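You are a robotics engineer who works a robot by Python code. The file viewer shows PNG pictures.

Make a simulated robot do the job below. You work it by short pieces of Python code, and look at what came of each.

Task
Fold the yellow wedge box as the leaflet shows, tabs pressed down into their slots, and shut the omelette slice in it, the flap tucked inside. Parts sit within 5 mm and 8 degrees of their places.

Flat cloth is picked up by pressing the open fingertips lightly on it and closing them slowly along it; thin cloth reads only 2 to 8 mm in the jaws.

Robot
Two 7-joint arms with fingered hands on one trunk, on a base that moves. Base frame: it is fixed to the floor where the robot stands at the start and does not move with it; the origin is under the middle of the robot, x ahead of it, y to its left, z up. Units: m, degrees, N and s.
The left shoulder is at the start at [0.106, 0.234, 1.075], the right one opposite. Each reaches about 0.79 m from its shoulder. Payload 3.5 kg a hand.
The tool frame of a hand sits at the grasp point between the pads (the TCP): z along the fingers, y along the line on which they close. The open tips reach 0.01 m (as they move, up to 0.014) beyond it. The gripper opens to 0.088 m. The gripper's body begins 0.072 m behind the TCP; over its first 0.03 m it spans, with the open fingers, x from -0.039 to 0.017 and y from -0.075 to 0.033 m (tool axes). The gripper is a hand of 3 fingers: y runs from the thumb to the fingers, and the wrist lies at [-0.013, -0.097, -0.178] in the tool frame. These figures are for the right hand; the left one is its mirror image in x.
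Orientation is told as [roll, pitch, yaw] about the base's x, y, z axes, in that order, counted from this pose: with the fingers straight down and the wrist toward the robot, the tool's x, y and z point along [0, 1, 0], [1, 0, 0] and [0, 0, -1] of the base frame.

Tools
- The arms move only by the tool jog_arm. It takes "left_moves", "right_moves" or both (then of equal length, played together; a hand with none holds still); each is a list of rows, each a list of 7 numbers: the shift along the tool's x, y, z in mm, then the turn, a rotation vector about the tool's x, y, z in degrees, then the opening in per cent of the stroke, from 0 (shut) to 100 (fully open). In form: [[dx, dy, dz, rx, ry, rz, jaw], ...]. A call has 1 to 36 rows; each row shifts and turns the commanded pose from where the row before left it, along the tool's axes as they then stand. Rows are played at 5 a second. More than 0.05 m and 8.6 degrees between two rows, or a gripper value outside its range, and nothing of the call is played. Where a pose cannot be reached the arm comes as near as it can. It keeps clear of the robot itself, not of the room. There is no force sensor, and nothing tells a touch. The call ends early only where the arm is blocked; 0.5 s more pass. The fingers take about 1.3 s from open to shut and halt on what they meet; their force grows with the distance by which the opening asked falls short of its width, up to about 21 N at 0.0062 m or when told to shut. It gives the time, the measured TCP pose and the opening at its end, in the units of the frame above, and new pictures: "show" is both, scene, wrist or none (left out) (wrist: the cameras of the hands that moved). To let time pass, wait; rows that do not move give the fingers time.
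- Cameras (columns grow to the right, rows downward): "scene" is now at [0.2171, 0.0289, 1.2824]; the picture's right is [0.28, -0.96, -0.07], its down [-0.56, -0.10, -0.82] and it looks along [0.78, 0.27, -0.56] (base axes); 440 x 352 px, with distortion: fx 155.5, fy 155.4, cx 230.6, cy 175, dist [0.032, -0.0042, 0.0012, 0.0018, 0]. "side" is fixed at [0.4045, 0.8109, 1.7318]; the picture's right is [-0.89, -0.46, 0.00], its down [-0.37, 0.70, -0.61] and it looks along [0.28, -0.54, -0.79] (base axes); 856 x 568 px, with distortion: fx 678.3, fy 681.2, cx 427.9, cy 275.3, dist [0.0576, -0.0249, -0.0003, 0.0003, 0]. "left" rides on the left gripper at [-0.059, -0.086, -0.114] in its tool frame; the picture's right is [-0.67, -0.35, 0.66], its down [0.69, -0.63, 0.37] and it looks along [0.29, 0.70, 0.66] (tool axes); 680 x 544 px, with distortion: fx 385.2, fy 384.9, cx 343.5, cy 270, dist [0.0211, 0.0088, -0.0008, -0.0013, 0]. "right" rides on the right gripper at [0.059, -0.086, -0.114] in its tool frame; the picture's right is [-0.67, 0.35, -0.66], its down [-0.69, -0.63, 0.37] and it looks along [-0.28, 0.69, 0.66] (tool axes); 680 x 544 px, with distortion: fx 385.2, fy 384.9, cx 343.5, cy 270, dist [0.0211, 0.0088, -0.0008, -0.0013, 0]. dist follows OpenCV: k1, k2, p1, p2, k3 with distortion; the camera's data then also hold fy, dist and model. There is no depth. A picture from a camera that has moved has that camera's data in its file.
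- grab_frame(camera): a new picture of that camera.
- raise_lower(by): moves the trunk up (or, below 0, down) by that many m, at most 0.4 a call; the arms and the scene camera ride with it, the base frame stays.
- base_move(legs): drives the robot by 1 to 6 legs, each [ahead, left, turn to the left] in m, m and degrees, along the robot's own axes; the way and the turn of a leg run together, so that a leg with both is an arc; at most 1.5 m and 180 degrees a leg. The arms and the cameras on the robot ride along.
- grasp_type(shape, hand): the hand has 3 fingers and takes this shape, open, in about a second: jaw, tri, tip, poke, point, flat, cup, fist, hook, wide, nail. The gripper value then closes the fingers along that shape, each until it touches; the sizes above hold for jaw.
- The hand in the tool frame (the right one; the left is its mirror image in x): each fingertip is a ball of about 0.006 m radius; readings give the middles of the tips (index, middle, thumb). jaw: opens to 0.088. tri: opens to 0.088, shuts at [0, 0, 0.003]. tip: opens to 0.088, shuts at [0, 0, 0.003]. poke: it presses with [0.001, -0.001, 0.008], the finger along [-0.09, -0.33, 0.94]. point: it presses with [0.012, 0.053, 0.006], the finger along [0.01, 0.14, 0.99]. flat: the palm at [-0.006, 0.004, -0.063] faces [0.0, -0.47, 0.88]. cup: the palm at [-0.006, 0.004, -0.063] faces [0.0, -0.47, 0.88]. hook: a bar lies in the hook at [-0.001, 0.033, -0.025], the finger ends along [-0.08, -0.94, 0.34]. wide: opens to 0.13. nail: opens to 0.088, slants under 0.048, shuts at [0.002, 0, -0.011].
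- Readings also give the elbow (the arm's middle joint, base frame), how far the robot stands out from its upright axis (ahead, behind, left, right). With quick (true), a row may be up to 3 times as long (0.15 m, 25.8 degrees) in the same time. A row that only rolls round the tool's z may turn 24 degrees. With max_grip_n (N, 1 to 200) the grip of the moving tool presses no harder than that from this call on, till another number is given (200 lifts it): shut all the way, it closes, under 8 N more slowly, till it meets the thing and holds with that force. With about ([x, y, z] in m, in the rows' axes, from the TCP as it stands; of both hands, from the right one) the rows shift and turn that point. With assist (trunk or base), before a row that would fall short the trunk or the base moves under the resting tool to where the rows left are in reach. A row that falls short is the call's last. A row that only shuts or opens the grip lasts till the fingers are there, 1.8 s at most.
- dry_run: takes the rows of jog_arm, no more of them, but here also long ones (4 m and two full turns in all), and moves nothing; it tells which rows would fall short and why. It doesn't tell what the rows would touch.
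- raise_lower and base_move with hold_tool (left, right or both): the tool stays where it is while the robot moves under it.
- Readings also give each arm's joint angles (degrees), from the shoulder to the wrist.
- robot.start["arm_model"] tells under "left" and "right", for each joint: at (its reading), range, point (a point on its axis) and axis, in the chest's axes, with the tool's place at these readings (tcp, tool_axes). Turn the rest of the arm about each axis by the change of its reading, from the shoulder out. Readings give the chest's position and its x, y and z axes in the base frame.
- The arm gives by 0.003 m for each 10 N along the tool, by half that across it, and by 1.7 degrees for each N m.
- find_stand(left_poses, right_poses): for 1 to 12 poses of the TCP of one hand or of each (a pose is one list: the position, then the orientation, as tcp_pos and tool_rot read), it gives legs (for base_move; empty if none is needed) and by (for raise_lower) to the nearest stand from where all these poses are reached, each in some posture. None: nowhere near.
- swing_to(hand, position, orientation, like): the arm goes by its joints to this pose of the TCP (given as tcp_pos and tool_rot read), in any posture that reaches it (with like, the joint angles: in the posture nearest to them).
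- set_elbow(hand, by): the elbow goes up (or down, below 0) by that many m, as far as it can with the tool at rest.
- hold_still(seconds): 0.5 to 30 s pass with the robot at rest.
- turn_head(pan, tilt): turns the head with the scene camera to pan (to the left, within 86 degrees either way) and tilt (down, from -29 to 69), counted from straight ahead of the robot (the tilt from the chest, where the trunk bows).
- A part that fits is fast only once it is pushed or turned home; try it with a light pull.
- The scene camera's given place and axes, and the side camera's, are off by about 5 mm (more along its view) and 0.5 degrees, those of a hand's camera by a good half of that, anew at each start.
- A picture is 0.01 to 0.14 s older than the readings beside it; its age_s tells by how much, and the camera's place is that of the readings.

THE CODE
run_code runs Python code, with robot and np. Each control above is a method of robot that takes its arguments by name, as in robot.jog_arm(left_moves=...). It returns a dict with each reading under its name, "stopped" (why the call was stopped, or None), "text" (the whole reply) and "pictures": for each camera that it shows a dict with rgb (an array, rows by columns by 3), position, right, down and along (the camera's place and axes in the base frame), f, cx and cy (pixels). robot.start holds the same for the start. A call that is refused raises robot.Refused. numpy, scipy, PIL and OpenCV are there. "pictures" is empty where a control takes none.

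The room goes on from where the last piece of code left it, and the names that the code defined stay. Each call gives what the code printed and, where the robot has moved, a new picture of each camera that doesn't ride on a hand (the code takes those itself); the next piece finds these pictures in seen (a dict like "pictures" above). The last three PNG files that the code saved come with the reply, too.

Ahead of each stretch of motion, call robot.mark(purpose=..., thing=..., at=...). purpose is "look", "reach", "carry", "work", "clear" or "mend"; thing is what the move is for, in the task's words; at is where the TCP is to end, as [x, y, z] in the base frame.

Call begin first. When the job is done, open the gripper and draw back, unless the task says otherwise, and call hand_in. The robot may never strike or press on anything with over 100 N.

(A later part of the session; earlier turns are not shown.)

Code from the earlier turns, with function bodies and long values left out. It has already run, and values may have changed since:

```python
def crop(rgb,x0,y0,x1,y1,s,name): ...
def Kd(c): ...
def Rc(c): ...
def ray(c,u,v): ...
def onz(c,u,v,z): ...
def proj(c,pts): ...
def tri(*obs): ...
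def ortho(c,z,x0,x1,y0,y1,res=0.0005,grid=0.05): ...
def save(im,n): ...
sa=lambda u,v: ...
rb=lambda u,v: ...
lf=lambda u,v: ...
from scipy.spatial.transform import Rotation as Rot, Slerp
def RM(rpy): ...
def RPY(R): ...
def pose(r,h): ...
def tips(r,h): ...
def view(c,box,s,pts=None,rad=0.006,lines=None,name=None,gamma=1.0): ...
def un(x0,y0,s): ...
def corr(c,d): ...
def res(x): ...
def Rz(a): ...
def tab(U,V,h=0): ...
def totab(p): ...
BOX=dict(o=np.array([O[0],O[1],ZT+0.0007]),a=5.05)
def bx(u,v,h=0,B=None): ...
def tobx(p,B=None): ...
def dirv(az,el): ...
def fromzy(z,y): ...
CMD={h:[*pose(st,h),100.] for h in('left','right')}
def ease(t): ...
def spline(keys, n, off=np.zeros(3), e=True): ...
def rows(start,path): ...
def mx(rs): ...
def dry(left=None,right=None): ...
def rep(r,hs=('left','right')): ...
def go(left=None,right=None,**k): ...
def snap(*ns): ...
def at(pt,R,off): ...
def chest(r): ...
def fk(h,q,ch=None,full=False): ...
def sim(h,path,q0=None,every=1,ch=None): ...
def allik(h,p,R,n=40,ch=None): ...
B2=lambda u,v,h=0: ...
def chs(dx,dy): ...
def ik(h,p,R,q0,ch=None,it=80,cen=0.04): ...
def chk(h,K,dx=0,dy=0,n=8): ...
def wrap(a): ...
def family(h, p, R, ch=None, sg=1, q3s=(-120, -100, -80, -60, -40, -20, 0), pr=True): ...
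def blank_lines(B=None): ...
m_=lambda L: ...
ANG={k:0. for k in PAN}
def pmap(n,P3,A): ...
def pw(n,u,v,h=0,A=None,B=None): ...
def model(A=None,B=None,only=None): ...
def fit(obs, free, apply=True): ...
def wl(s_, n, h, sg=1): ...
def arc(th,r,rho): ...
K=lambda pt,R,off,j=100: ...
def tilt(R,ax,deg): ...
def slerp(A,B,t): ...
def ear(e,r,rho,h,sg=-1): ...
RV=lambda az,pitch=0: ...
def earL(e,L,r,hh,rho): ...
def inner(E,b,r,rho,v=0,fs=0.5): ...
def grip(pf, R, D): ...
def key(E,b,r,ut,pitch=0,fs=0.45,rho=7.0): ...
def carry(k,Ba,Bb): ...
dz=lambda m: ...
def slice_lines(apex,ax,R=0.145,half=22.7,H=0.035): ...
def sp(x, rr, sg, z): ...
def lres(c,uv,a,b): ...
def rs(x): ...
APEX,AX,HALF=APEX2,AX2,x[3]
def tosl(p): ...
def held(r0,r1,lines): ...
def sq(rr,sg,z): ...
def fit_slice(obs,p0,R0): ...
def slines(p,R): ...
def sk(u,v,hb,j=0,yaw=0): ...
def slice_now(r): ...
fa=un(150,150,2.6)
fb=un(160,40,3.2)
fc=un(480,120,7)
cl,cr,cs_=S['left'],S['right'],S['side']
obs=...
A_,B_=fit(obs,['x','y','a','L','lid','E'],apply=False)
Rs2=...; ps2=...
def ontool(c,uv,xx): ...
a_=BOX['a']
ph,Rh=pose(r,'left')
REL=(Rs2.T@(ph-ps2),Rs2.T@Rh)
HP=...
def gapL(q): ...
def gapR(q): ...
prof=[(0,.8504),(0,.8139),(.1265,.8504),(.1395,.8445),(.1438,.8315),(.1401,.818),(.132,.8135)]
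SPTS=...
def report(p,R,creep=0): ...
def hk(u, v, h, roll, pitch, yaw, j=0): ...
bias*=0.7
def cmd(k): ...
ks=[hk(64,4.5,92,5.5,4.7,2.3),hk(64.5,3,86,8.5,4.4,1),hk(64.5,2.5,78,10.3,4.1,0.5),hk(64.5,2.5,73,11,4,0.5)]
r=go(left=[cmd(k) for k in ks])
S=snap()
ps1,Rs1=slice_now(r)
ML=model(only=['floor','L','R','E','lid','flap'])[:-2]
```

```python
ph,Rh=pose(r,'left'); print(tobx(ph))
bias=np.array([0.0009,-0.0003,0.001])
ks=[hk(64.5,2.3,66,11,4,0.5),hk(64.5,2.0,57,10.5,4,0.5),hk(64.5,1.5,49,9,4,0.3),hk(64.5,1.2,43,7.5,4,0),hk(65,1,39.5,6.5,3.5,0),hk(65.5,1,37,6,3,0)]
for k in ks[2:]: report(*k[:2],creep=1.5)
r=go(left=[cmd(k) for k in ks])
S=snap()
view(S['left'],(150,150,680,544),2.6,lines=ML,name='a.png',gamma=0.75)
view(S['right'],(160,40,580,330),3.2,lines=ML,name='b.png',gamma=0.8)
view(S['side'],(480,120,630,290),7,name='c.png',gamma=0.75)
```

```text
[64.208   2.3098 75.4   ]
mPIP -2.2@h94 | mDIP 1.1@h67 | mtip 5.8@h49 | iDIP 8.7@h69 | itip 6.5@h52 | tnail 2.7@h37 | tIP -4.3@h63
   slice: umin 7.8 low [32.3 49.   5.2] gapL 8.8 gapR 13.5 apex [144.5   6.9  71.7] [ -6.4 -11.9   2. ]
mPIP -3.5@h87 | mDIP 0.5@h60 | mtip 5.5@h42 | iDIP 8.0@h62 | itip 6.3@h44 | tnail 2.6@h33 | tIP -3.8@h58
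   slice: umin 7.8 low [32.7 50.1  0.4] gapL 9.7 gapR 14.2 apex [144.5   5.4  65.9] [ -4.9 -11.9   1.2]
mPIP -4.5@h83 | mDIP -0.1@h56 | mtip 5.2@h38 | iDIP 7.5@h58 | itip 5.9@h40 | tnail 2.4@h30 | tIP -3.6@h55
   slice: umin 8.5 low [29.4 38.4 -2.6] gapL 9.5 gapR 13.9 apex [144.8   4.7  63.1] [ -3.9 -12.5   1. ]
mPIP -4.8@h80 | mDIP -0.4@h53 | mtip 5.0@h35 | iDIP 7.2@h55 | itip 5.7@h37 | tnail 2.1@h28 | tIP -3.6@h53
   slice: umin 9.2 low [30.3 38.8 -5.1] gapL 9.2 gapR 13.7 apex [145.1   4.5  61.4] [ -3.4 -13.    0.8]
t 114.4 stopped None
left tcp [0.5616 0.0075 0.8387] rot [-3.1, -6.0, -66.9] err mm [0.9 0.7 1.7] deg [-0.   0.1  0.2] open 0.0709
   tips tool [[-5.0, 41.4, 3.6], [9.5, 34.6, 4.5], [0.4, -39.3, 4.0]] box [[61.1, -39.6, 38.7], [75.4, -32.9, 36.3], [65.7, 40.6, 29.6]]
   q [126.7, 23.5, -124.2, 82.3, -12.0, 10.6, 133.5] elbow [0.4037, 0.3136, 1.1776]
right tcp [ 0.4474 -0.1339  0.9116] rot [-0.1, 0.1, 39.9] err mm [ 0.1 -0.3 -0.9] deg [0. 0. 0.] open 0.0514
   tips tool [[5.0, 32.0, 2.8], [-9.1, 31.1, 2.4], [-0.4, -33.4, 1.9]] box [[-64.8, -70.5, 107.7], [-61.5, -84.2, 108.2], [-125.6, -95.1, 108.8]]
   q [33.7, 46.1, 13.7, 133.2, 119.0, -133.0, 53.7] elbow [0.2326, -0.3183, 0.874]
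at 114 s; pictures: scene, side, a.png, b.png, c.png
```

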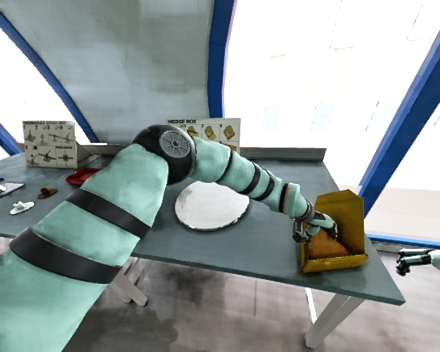

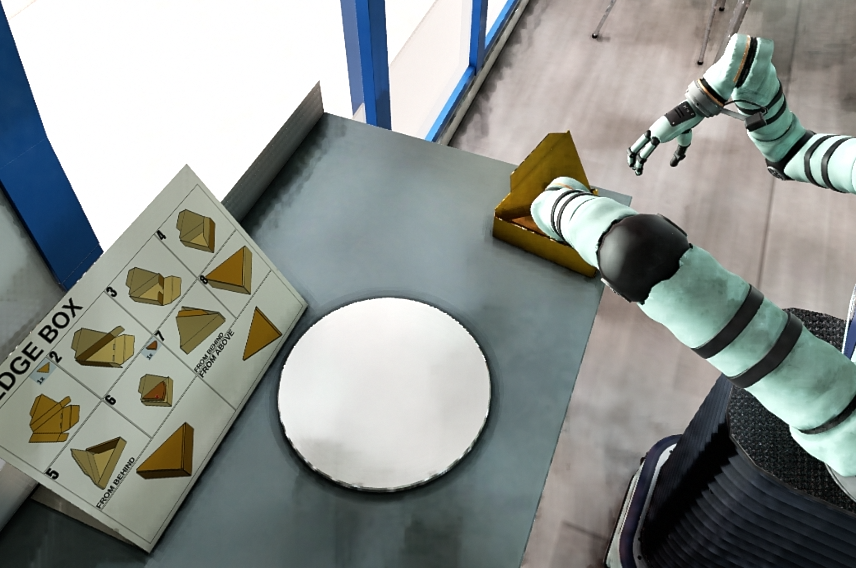

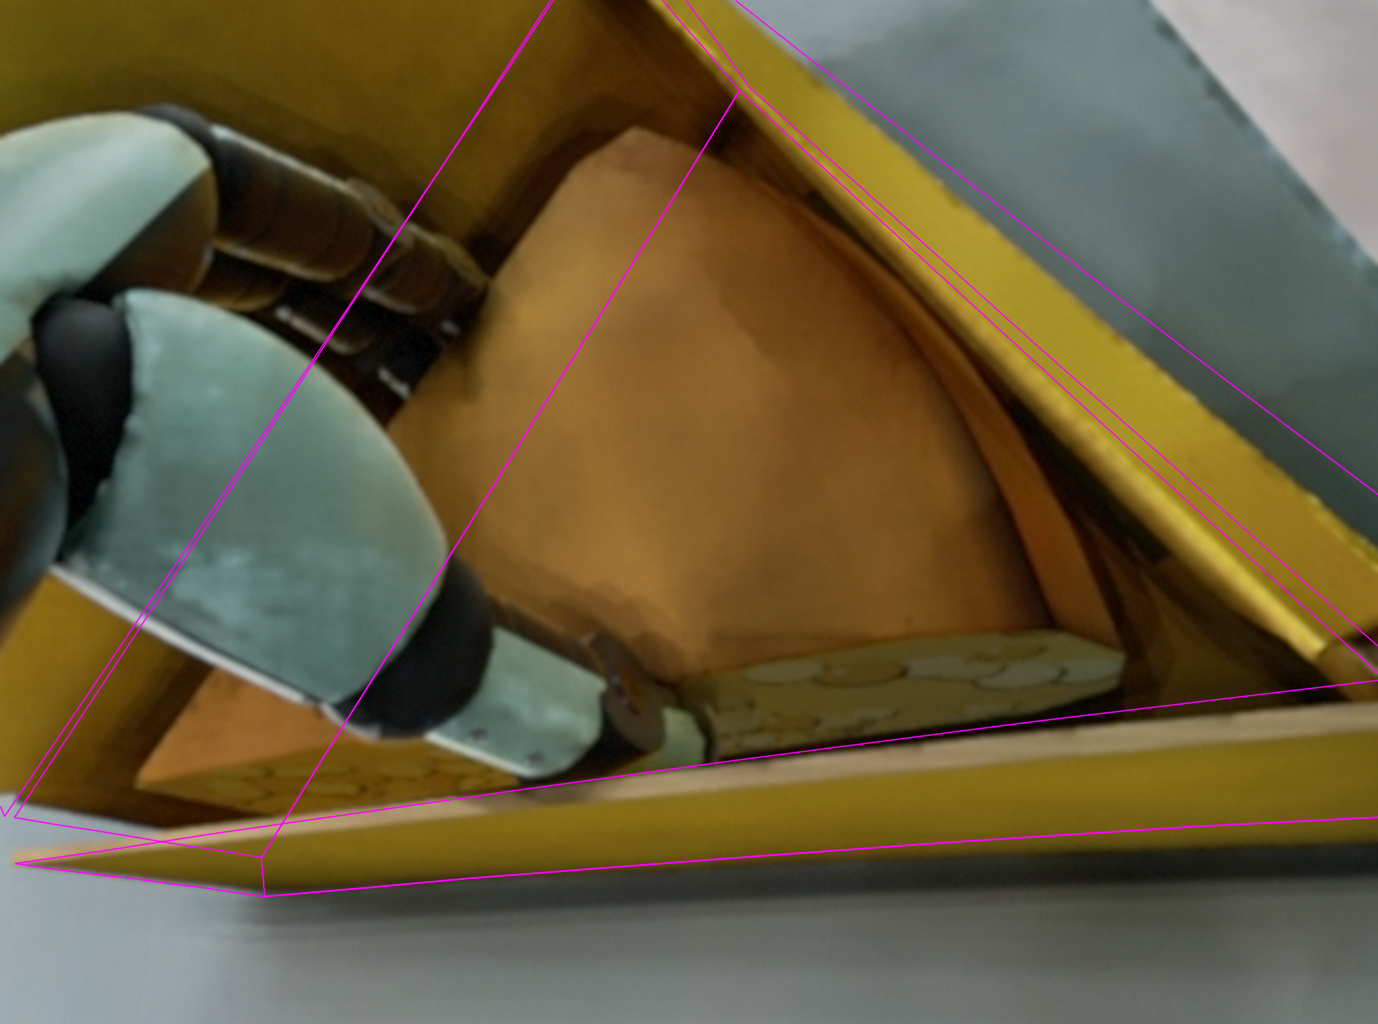

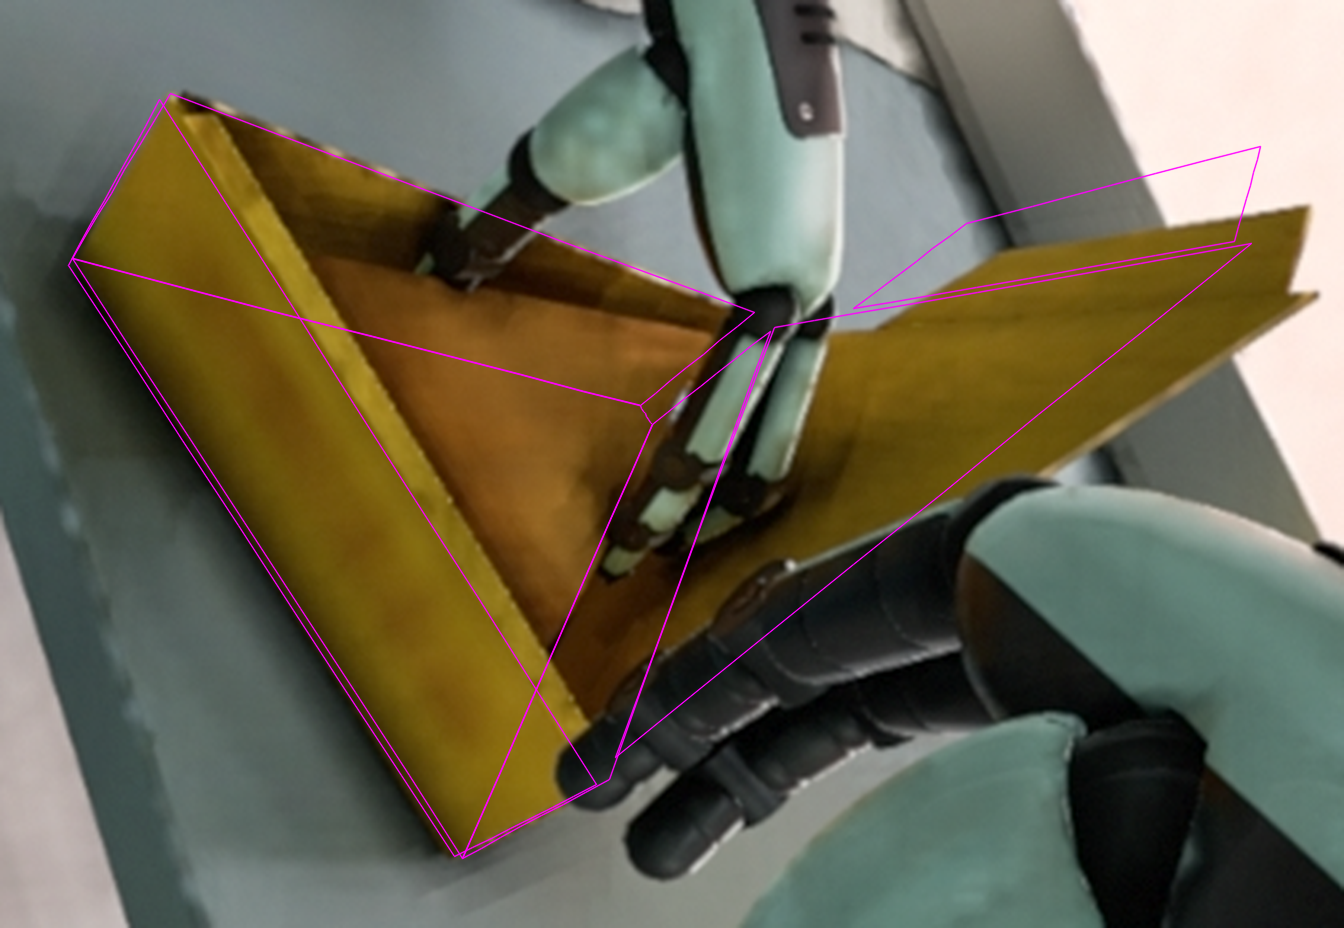

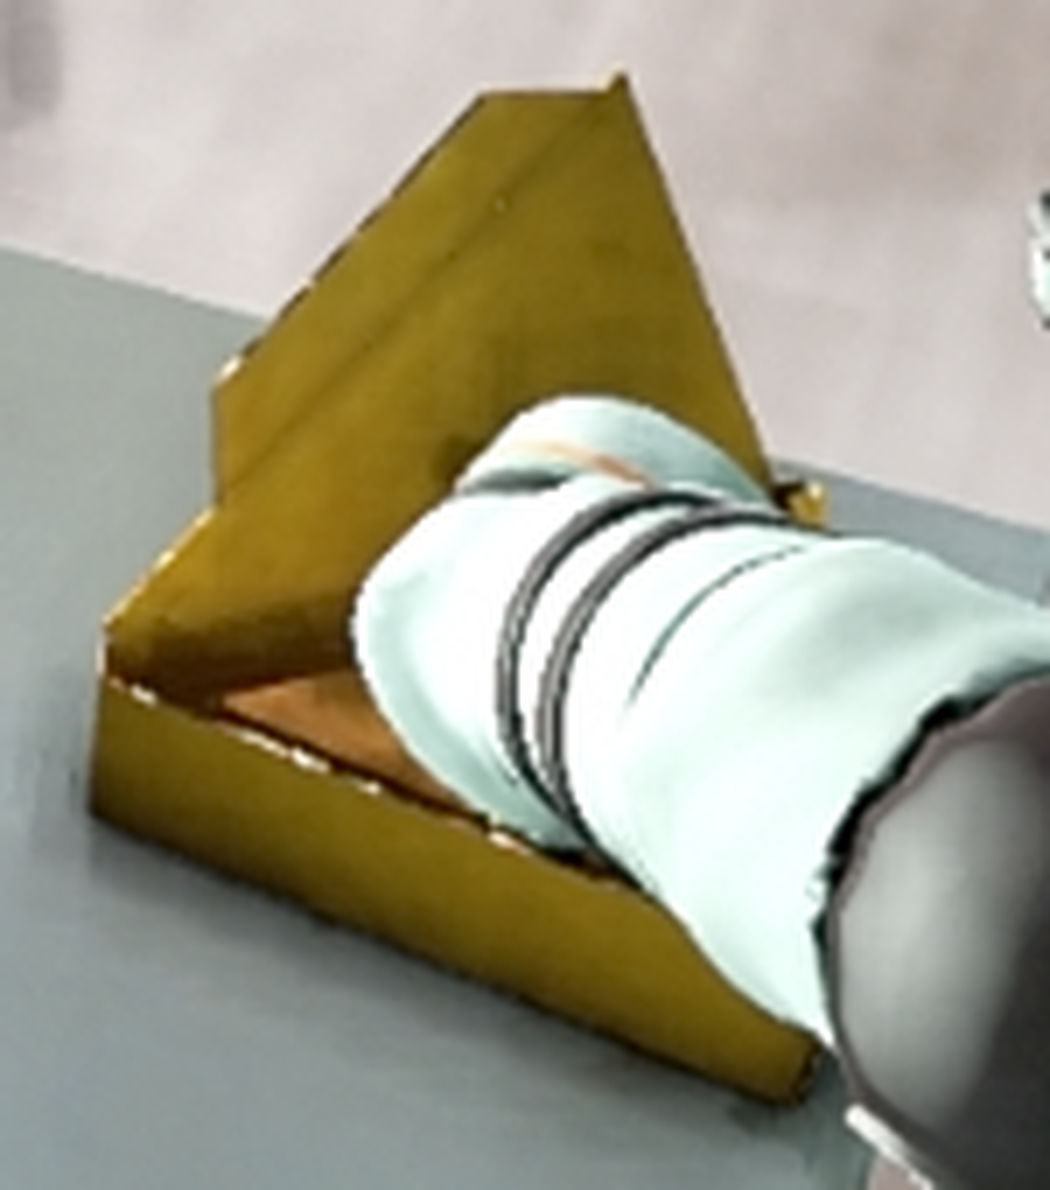

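```python
fa=un(150,150,2.6); cl,cr,cs_=S['left'],S['right'],S['side']
obs=[(cr,fb(76,258),'E',(-2,80.3)),(cr,fb(456,855),'E',(-2,-80.3)),(cr,fb(168,97),'E',(-55.2,80.3)),(cr,fb(183,94),'L',(21.2,129.7)),
(cl,fa(12,857),'L',(196.2,51.8)),(cl,fa(1360,720),'L',((196.2,51.8),(21.2,129.7))),(cl,fa(1360,845),'L',((0,81.8),(175,3.8))),(cl,fa(265,893),'L',(175,3.8)),
(cs_,fc(92,808),'floor',(175,3.8)),(cs_,fc(795,1103),'floor',(0,81.8)),(cs_,fc(103,675),'L',(196.2,51.8)),(cs_,fc(108,625),'R',(196.8,-53)),
(cs_,fc(622,72),'lid',(138.1,-226.9))]
A_,B_=fit(obs,['x','y','a','L','lid','E'],apply=False)
ps1,Rs1=slice_now(r)
ps2,Rs2=fit_slice([(cl,fa(135,785),'at',1),(cl,fa(575,168),'rs',.5),(cl,fa(634,125),'rc',1),(cl,fa(1055,628),'lc',1),(cl,fa(1124,654),'lm',1),(cl,fa(1118,684),'ln',1),
 (cs_,fc(215,697),'at',.7)],ps1,Rs1)
print('apex in box',tobx(ps2,B_).round(1),Rot.from_matrix(Rz(-B_['a'])@Rs2).as_euler('xyz',degrees=True).round(1))
q=tobx(ps2+SPTS@Rs2.T,B_); print('umin',q[:,0].min(),'low',q[q[:,2].argmin()],'crust bottom mid',q[-5])
print('tips in slice',((tips(r,'left')-ps2)@Rs2*1000).round(1)); print('tips box',tobx(tips(r,'left'),B_).round(1))
```

```text
res [ 0.4  0.4 -1.3 -1.  -0.  -1.  -1.1 -1.8 -0.8 -0.   0.7 -1.  -2.9 -1.2 -0.7  0.8 -0.7  0.6 -0.   0.2 -0.3  3.7 -0.7  0.6]
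box [ 0.5027 -0.0179  0.801 ] table [ 44.7 140.2   0.5] a 21.6 {'L': 89.6, 'R': 90.7, 'eL': 114.0, 'eR': 114.0, 'lid': -8.8, 'flap': 0.0, 'E': 87.2, 'S': 85.0, 'I': 95.0}
res [ 0.4  0.1 -0.1 -0.7 -0.2 -0.1 -0.1 -0.5  1.2 -0.6 -1.4  1.4  0.1  0.6] x [  2.2   0.4 -11.5  -2.7   7.4  -1. ]
apex in box [146.6   6.7  48.3] [-3.  -3.5  0.9]
umin 4.262372256073142 low [26.4819 53.1225  1.3812] crust bottom mid [17.165   2.635   3.3658]
tips in slice [[-87.8 -44.6  -6.5]
 [-73.6 -37.7  -9.4]
 [-83.8  36.  -11.7]]
tips box [[ 60.  -39.6  38.7]
 [ 74.3 -32.7  36.3]
 [ 63.2  40.7  29.6]]
at 114 s; pictures: none, as the robot has not moved
```

```python
BOX.update(B_); ANG['lid']=A_['lid']; ANG['E']=A_['E']; a_=BOX['a']
print('spine',tobx(pw('S',-55.2,-50)).round(1),tobx(pw('S',-60.9,-50)).round(1))
Rr=RM([0,0,a_+1]); off60=np.array([-0.002,0.0316,0.0026])
kp=lambda u,v,h:K(bx(u,v,h),Rr,off60,60)
pr=spline([tuple(CMD['right']),kp(-12,-50,78),kp(-2,-48,66)],6)+[kp(-2,-48,61.5),kp(-2,-48,59.3)]
d=dry(right=pr)
assert 'every row' in d['text']
robot.mark(purpose='reach',thing='end wall of the wedge box (to steady it)',at=[float(v) for v in pr[-1][0]])
r=go(right=pr)
S=snap()
ML=model(only=['floor','L','R','E','S'])[:-2]
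view(S['left'],(300,0,680,400),2.8,pts=list(tips(r,'right')),name='a.png',gamma=0.75)
view(S['right'],(0,0,680,544),2,lines=ML,name='b.png',gamma=0.8)
```

```text
spine [ -4.6 -50.   53.1] [  1.1 -50.   53.9]
{'right_moves': (8, (np.float64(18.7), np.float64(4.3)))}
every row is in reach
right fingertips at the last pose, as now bent (base frame): [[0.517, -0.055, 0.86], [0.523, -0.068, 0.86], [0.459, -0.086, 0.861]]
t 116.3 stopped None
left tcp [0.5615 0.0075 0.8386] rot [-3.1, -6.0, -66.9] err mm [0.8 0.7 1.6] deg [-0.   0.1  0.2] open 0.0706
   tips tool [[-4.8, 40.0, 3.7], [9.5, 34.6, 4.5], [0.4, -39.3, 4.0]] box [[60.1, -38.2, 38.4], [74.2, -32.6, 36.2], [63.1, 40.7, 29.5]]
   q [125.9, 23.1, -124.1, 81.6, -12.1, 10.7, 133.3] elbow [0.402, 0.3149, 1.1777]
right tcp [ 0.4896 -0.073   0.8631] rot [0.3, 0.0, 22.5] err mm [1.  0.6 0.2] deg [ 0.3  0.1 -0.1] open 0.0517
   tips tool [[5.0, 32.0, 2.8], [-9.1, 31.1, 2.4], [-0.4, -33.4, 1.9]] box [[-0.6, -40.9, 59.3], [-1.2, -55.0, 59.7], [-65.9, -47.3, 60.2]]
   q [37.0, 33.5, -3.4, 131.5, 88.7, -132.4, 66.9] elbow [0.2564, -0.2601, 0.8383]
at 116 s; pictures: scene, side, a.png, b.png
```

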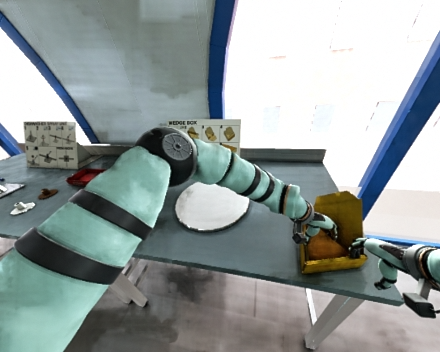

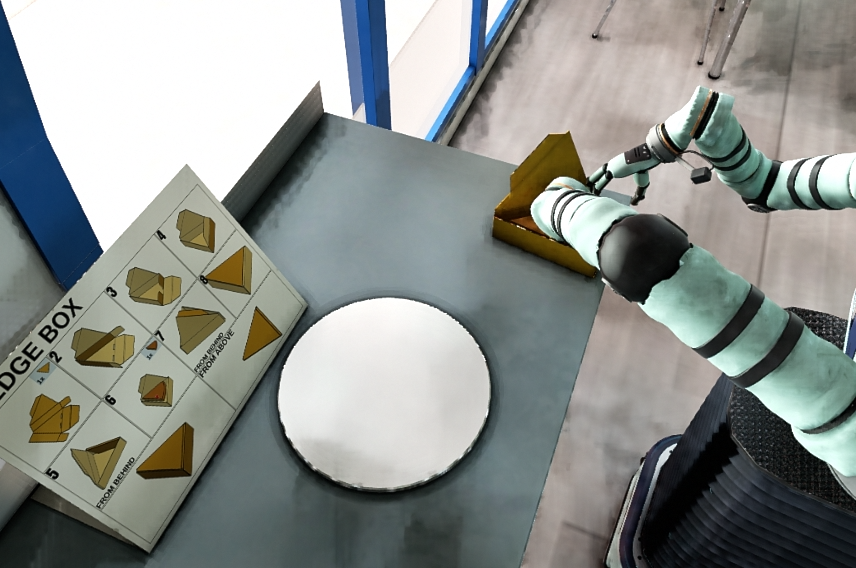

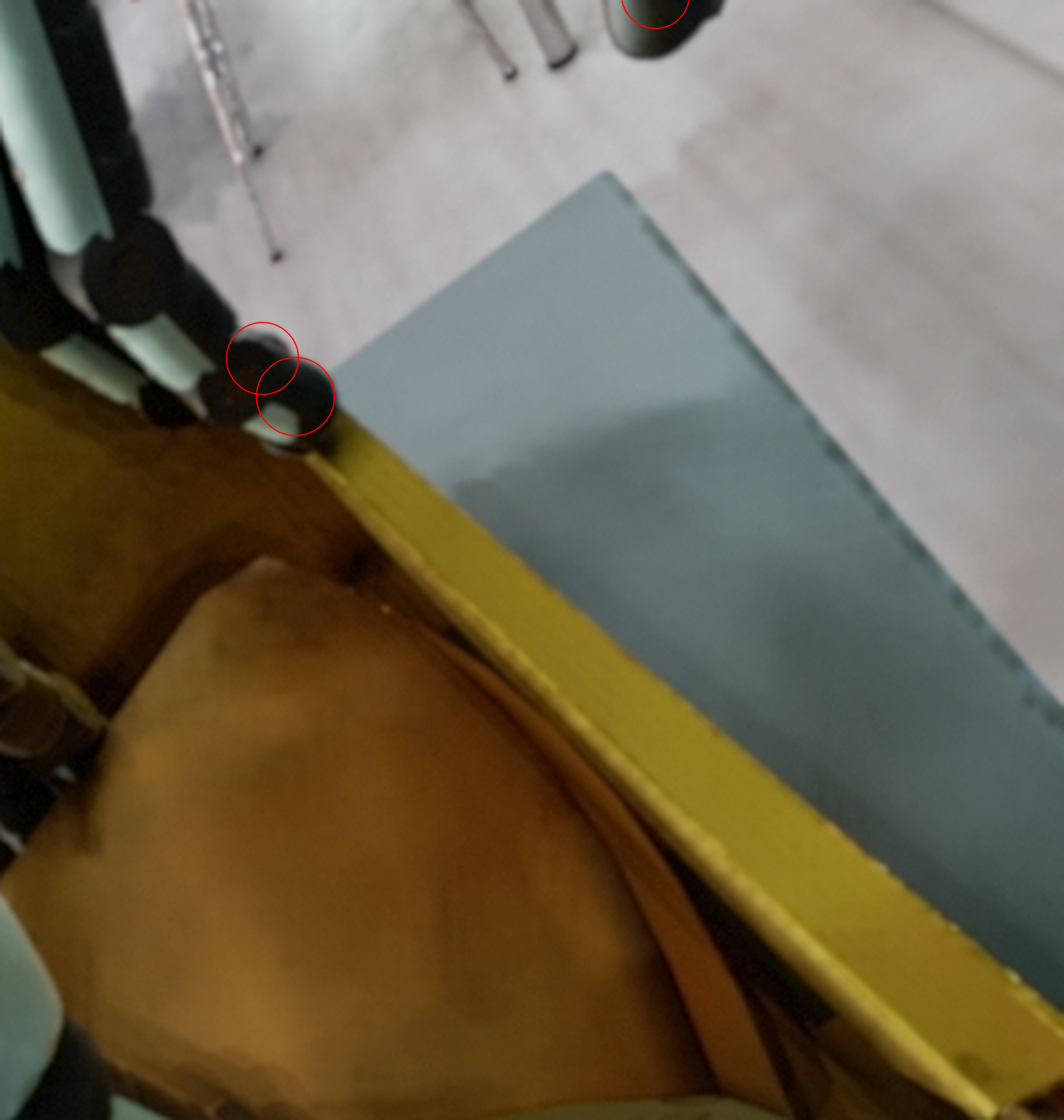

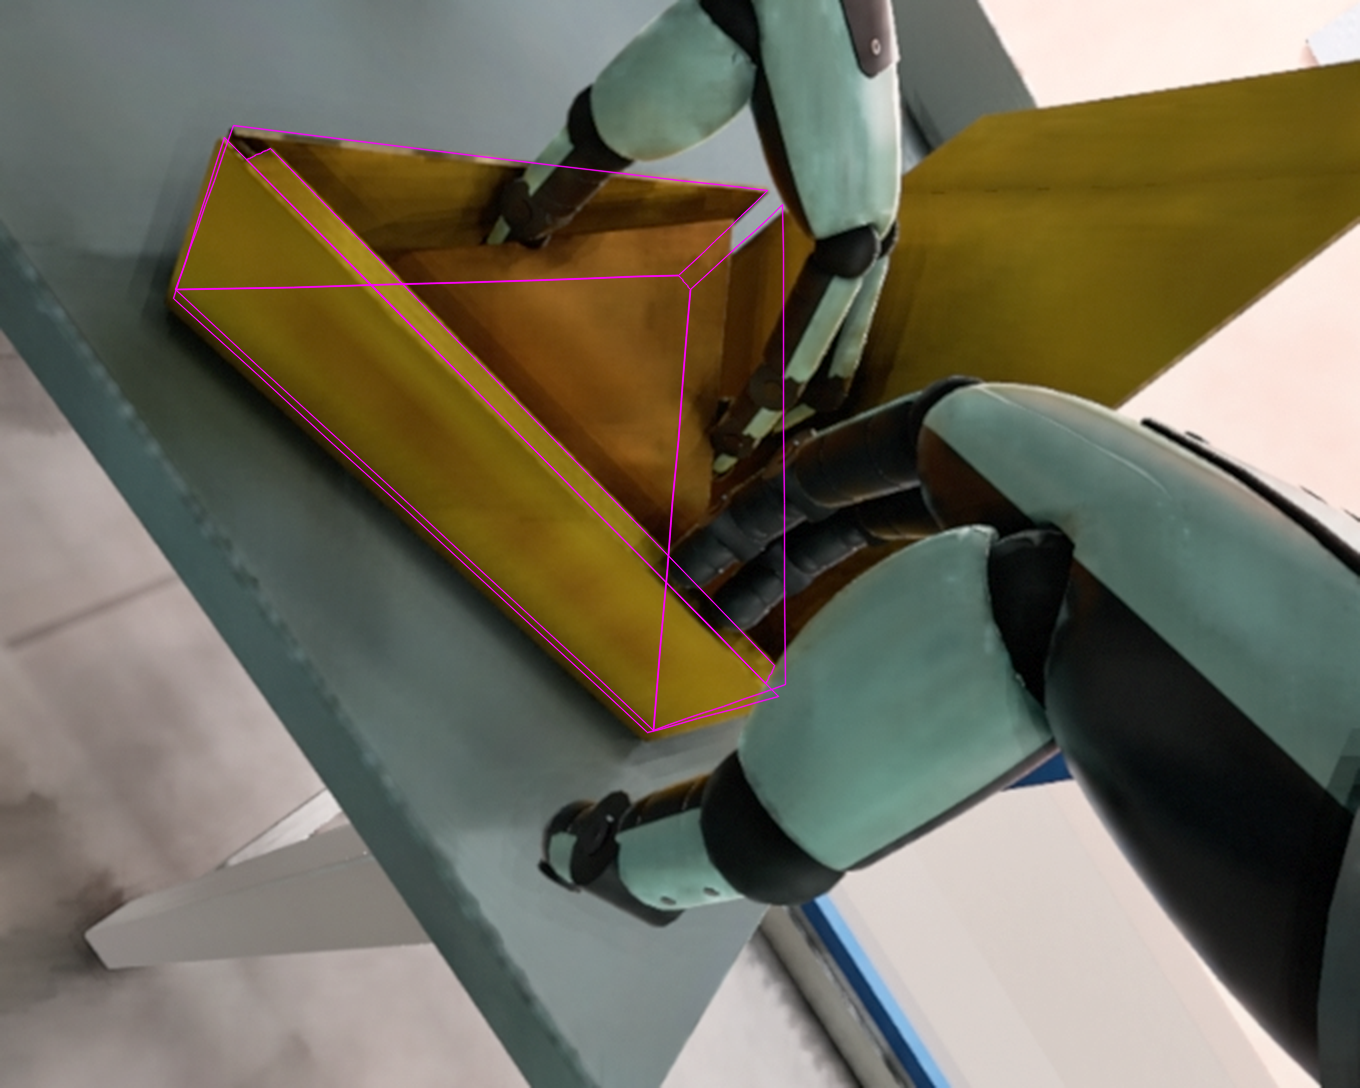

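```python
kl=tuple(CMD['left'])
robot.mark(purpose='clear',thing='omelette slice',at=[float(v) for v in kl[0]+dz(22)])
r=go(left=[kl,(kl[0],kl[1],82.5)],right=[kp(-2.5,-48,57.8),kp(-2.5,-48,57.8)])
S=snap()
view(S['left'],(150,150,680,544),2.6,lines=ML,name='a.png',gamma=0.75)
view(S['right'],(60,0,520,400),3,lines=ML,name='b.png',gamma=0.7)
```

```text
t 117.2 stopped None
left tcp [0.5615 0.0072 0.8371] rot [-3.2, -5.8, -66.9] err mm [0.8 0.4 0.1] deg [0.1 0.2 0.2] open 0.0727
   tips tool [[-4.5, 41.9, 4.4], [9.5, 34.9, 4.0], [0.1, -40.8, 2.6]] box [[60.3, -40.4, 36.2], [74.1, -33.1, 35.1], [62.7, 42.1, 29.4]]
   q [125.9, 22.9, -124.2, 81.3, -12.2, 11.0, 133.2] elbow [0.402, 0.3137, 1.1785]
right tcp [ 0.4885 -0.0721  0.8639] rot [0.2, -0.3, 22.4] err mm [0.4 1.7 2.5] deg [ 0.3 -0.2 -0.2] open 0.0524
   tips tool [[5.0, 32.0, 2.8], [-9.1, 31.1, 2.4], [-0.4, -33.4, 1.9]] box [[-1.2, -39.7, 60.3], [-1.9, -53.8, 60.6], [-66.5, -46.0, 60.8]]
   q [36.7, 33.2, -3.3, 131.7, 88.0, -132.1, 66.2] elbow [0.2509, -0.2557, 0.8387]
at 117 s; pictures: scene, side, a.png, b.png
```

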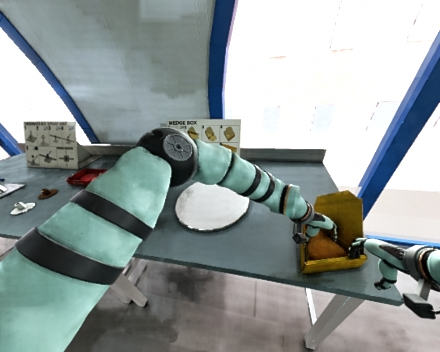

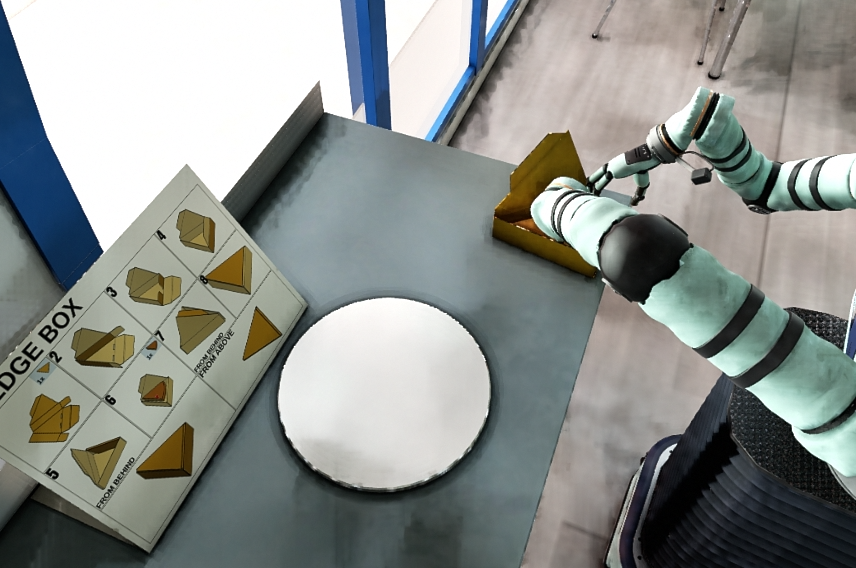

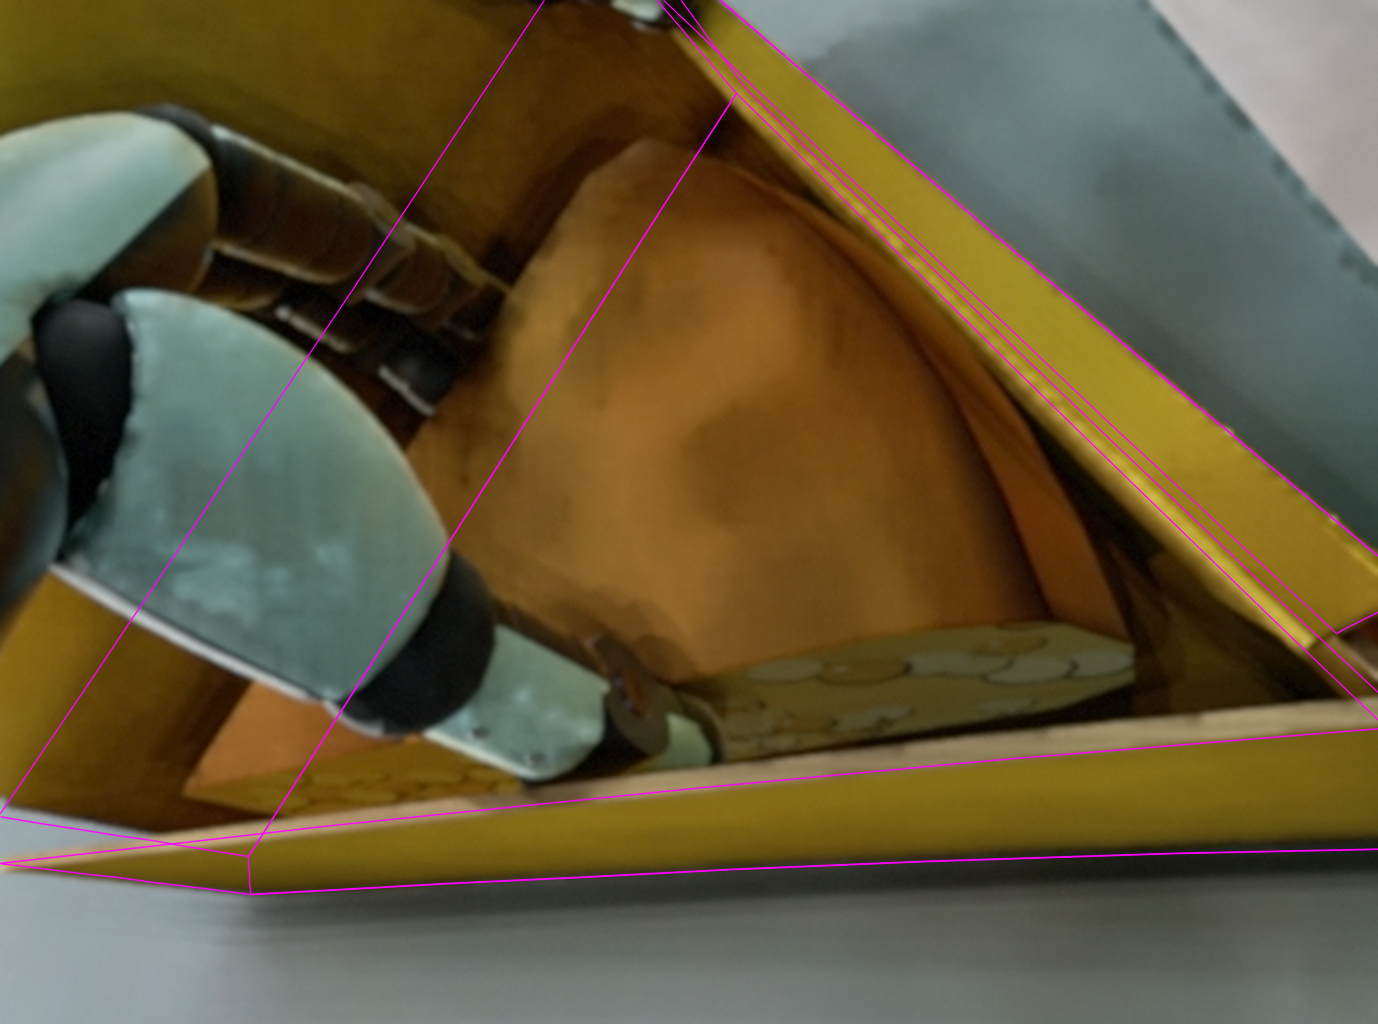

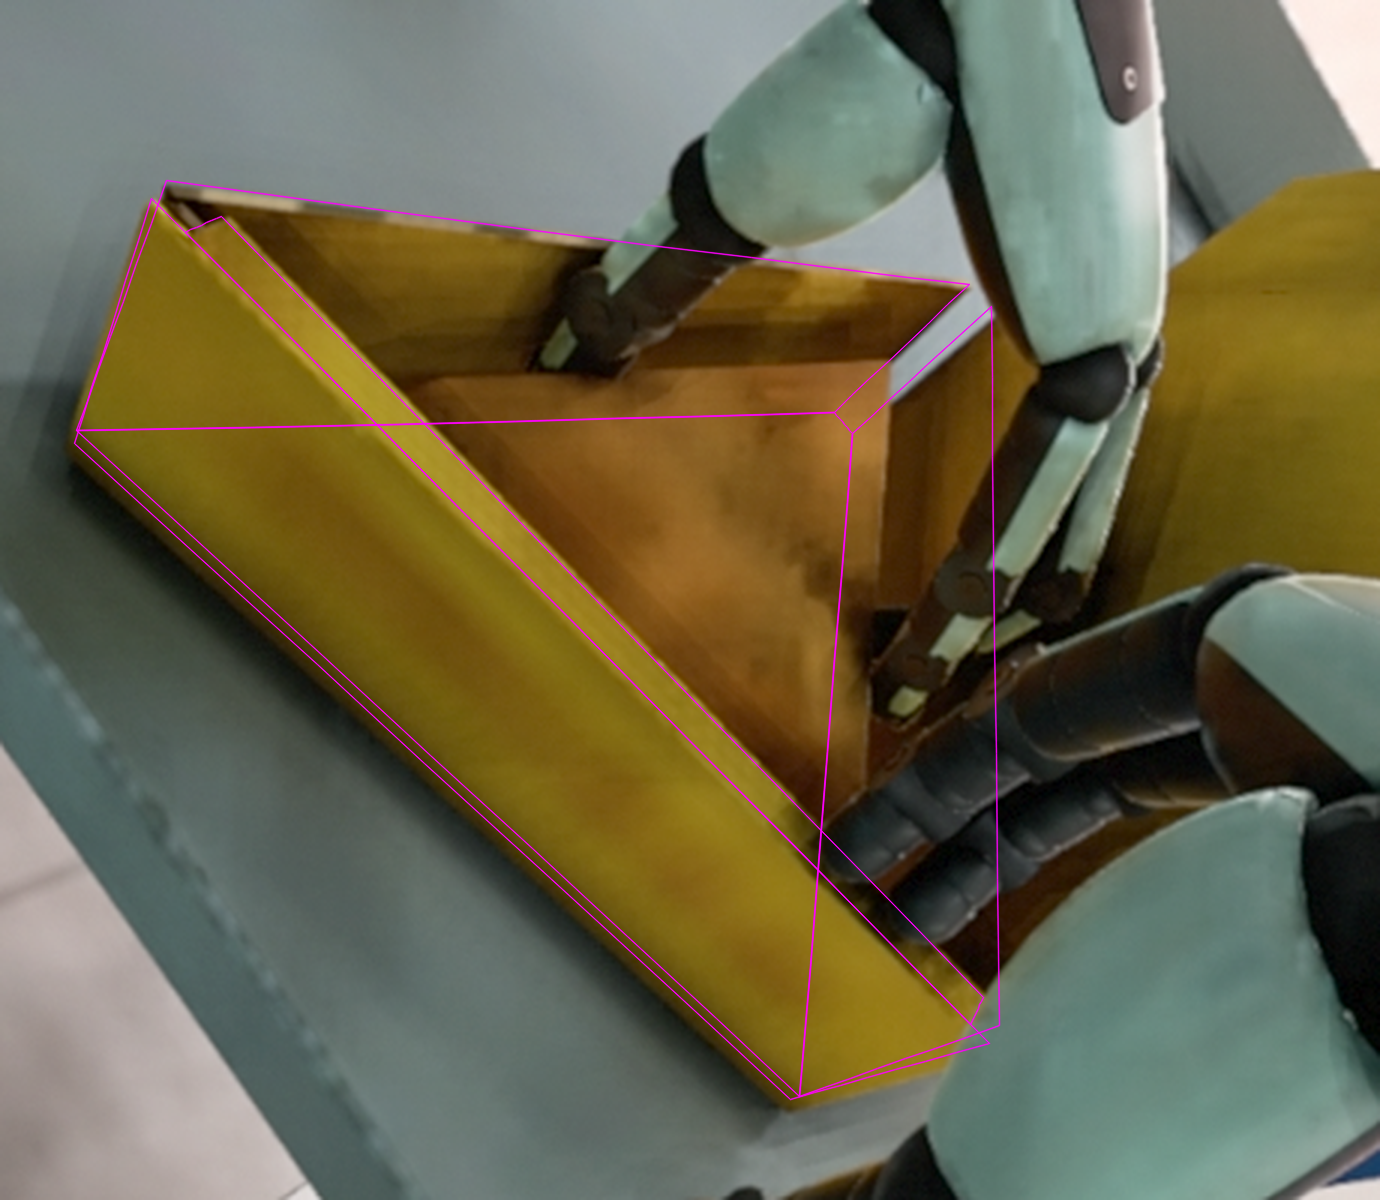

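```python
bias=np.array([0.0008,0.0004,0.0005])
ks=[hk(65,1.2,42,6.3,3,0,82.5),hk(64.5,1.5,50,6,2.5,0,82.5),hk(64,1.5,55,4.5,2,0,78),hk(63.5,2,55.5,2.5,1,0,62),hk(63,2,54,1,0,0,48)]
r=go(left=[cmd(k) for k in ks])
S=snap()
view(S['left'],(130,100,680,544),2.5,name='a.png',gamma=0.75)
view(S['right'],(60,0,520,400),3,name='b.png',gamma=0.7)
view(S['side'],(480,120,630,290),7,name='c.png',gamma=0.75)
```

```text
t 118.7 stopped None
left tcp [0.5611 0.0092 0.856 ] rot [-0.2, -1.4, -68.2] err mm [1.3 2.5 1.5] deg [-0.4  0.   0.2] open 0.0493
   tips tool [[-5.1, 32.7, 3.2], [8.5, 27.1, 3.1], [0.0, -30.6, 2.9]] box [[59.3, -29.0, 52.6], [72.8, -23.3, 52.5], [64.1, 34.3, 51.4]]
   q [132.3, 19.7, -128.6, 80.0, -12.2, 16.0, 135.0] elbow [0.3872, 0.2897, 1.2022]
right tcp [ 0.4887 -0.0724  0.8657] rot [0.1, -0.4, 22.6] err mm [0.6 1.4 4.3] deg [ 0.2 -0.3  0. ] open 0.0519
   tips tool [[5.0, 32.0, 2.8], [-9.1, 31.6, 3.2], [-0.4, -33.4, 1.9]] box [[-1.2, -39.9, 62.1], [-1.3, -54.0, 61.7], [-66.5, -46.5, 62.6]]
   q [36.8, 33.2, -3.3, 131.7, 88.0, -132.1, 66.2] elbow [0.256, -0.2546, 0.8379]
at 119 s; pictures: scene, side, a.png, b.png, c.png
```

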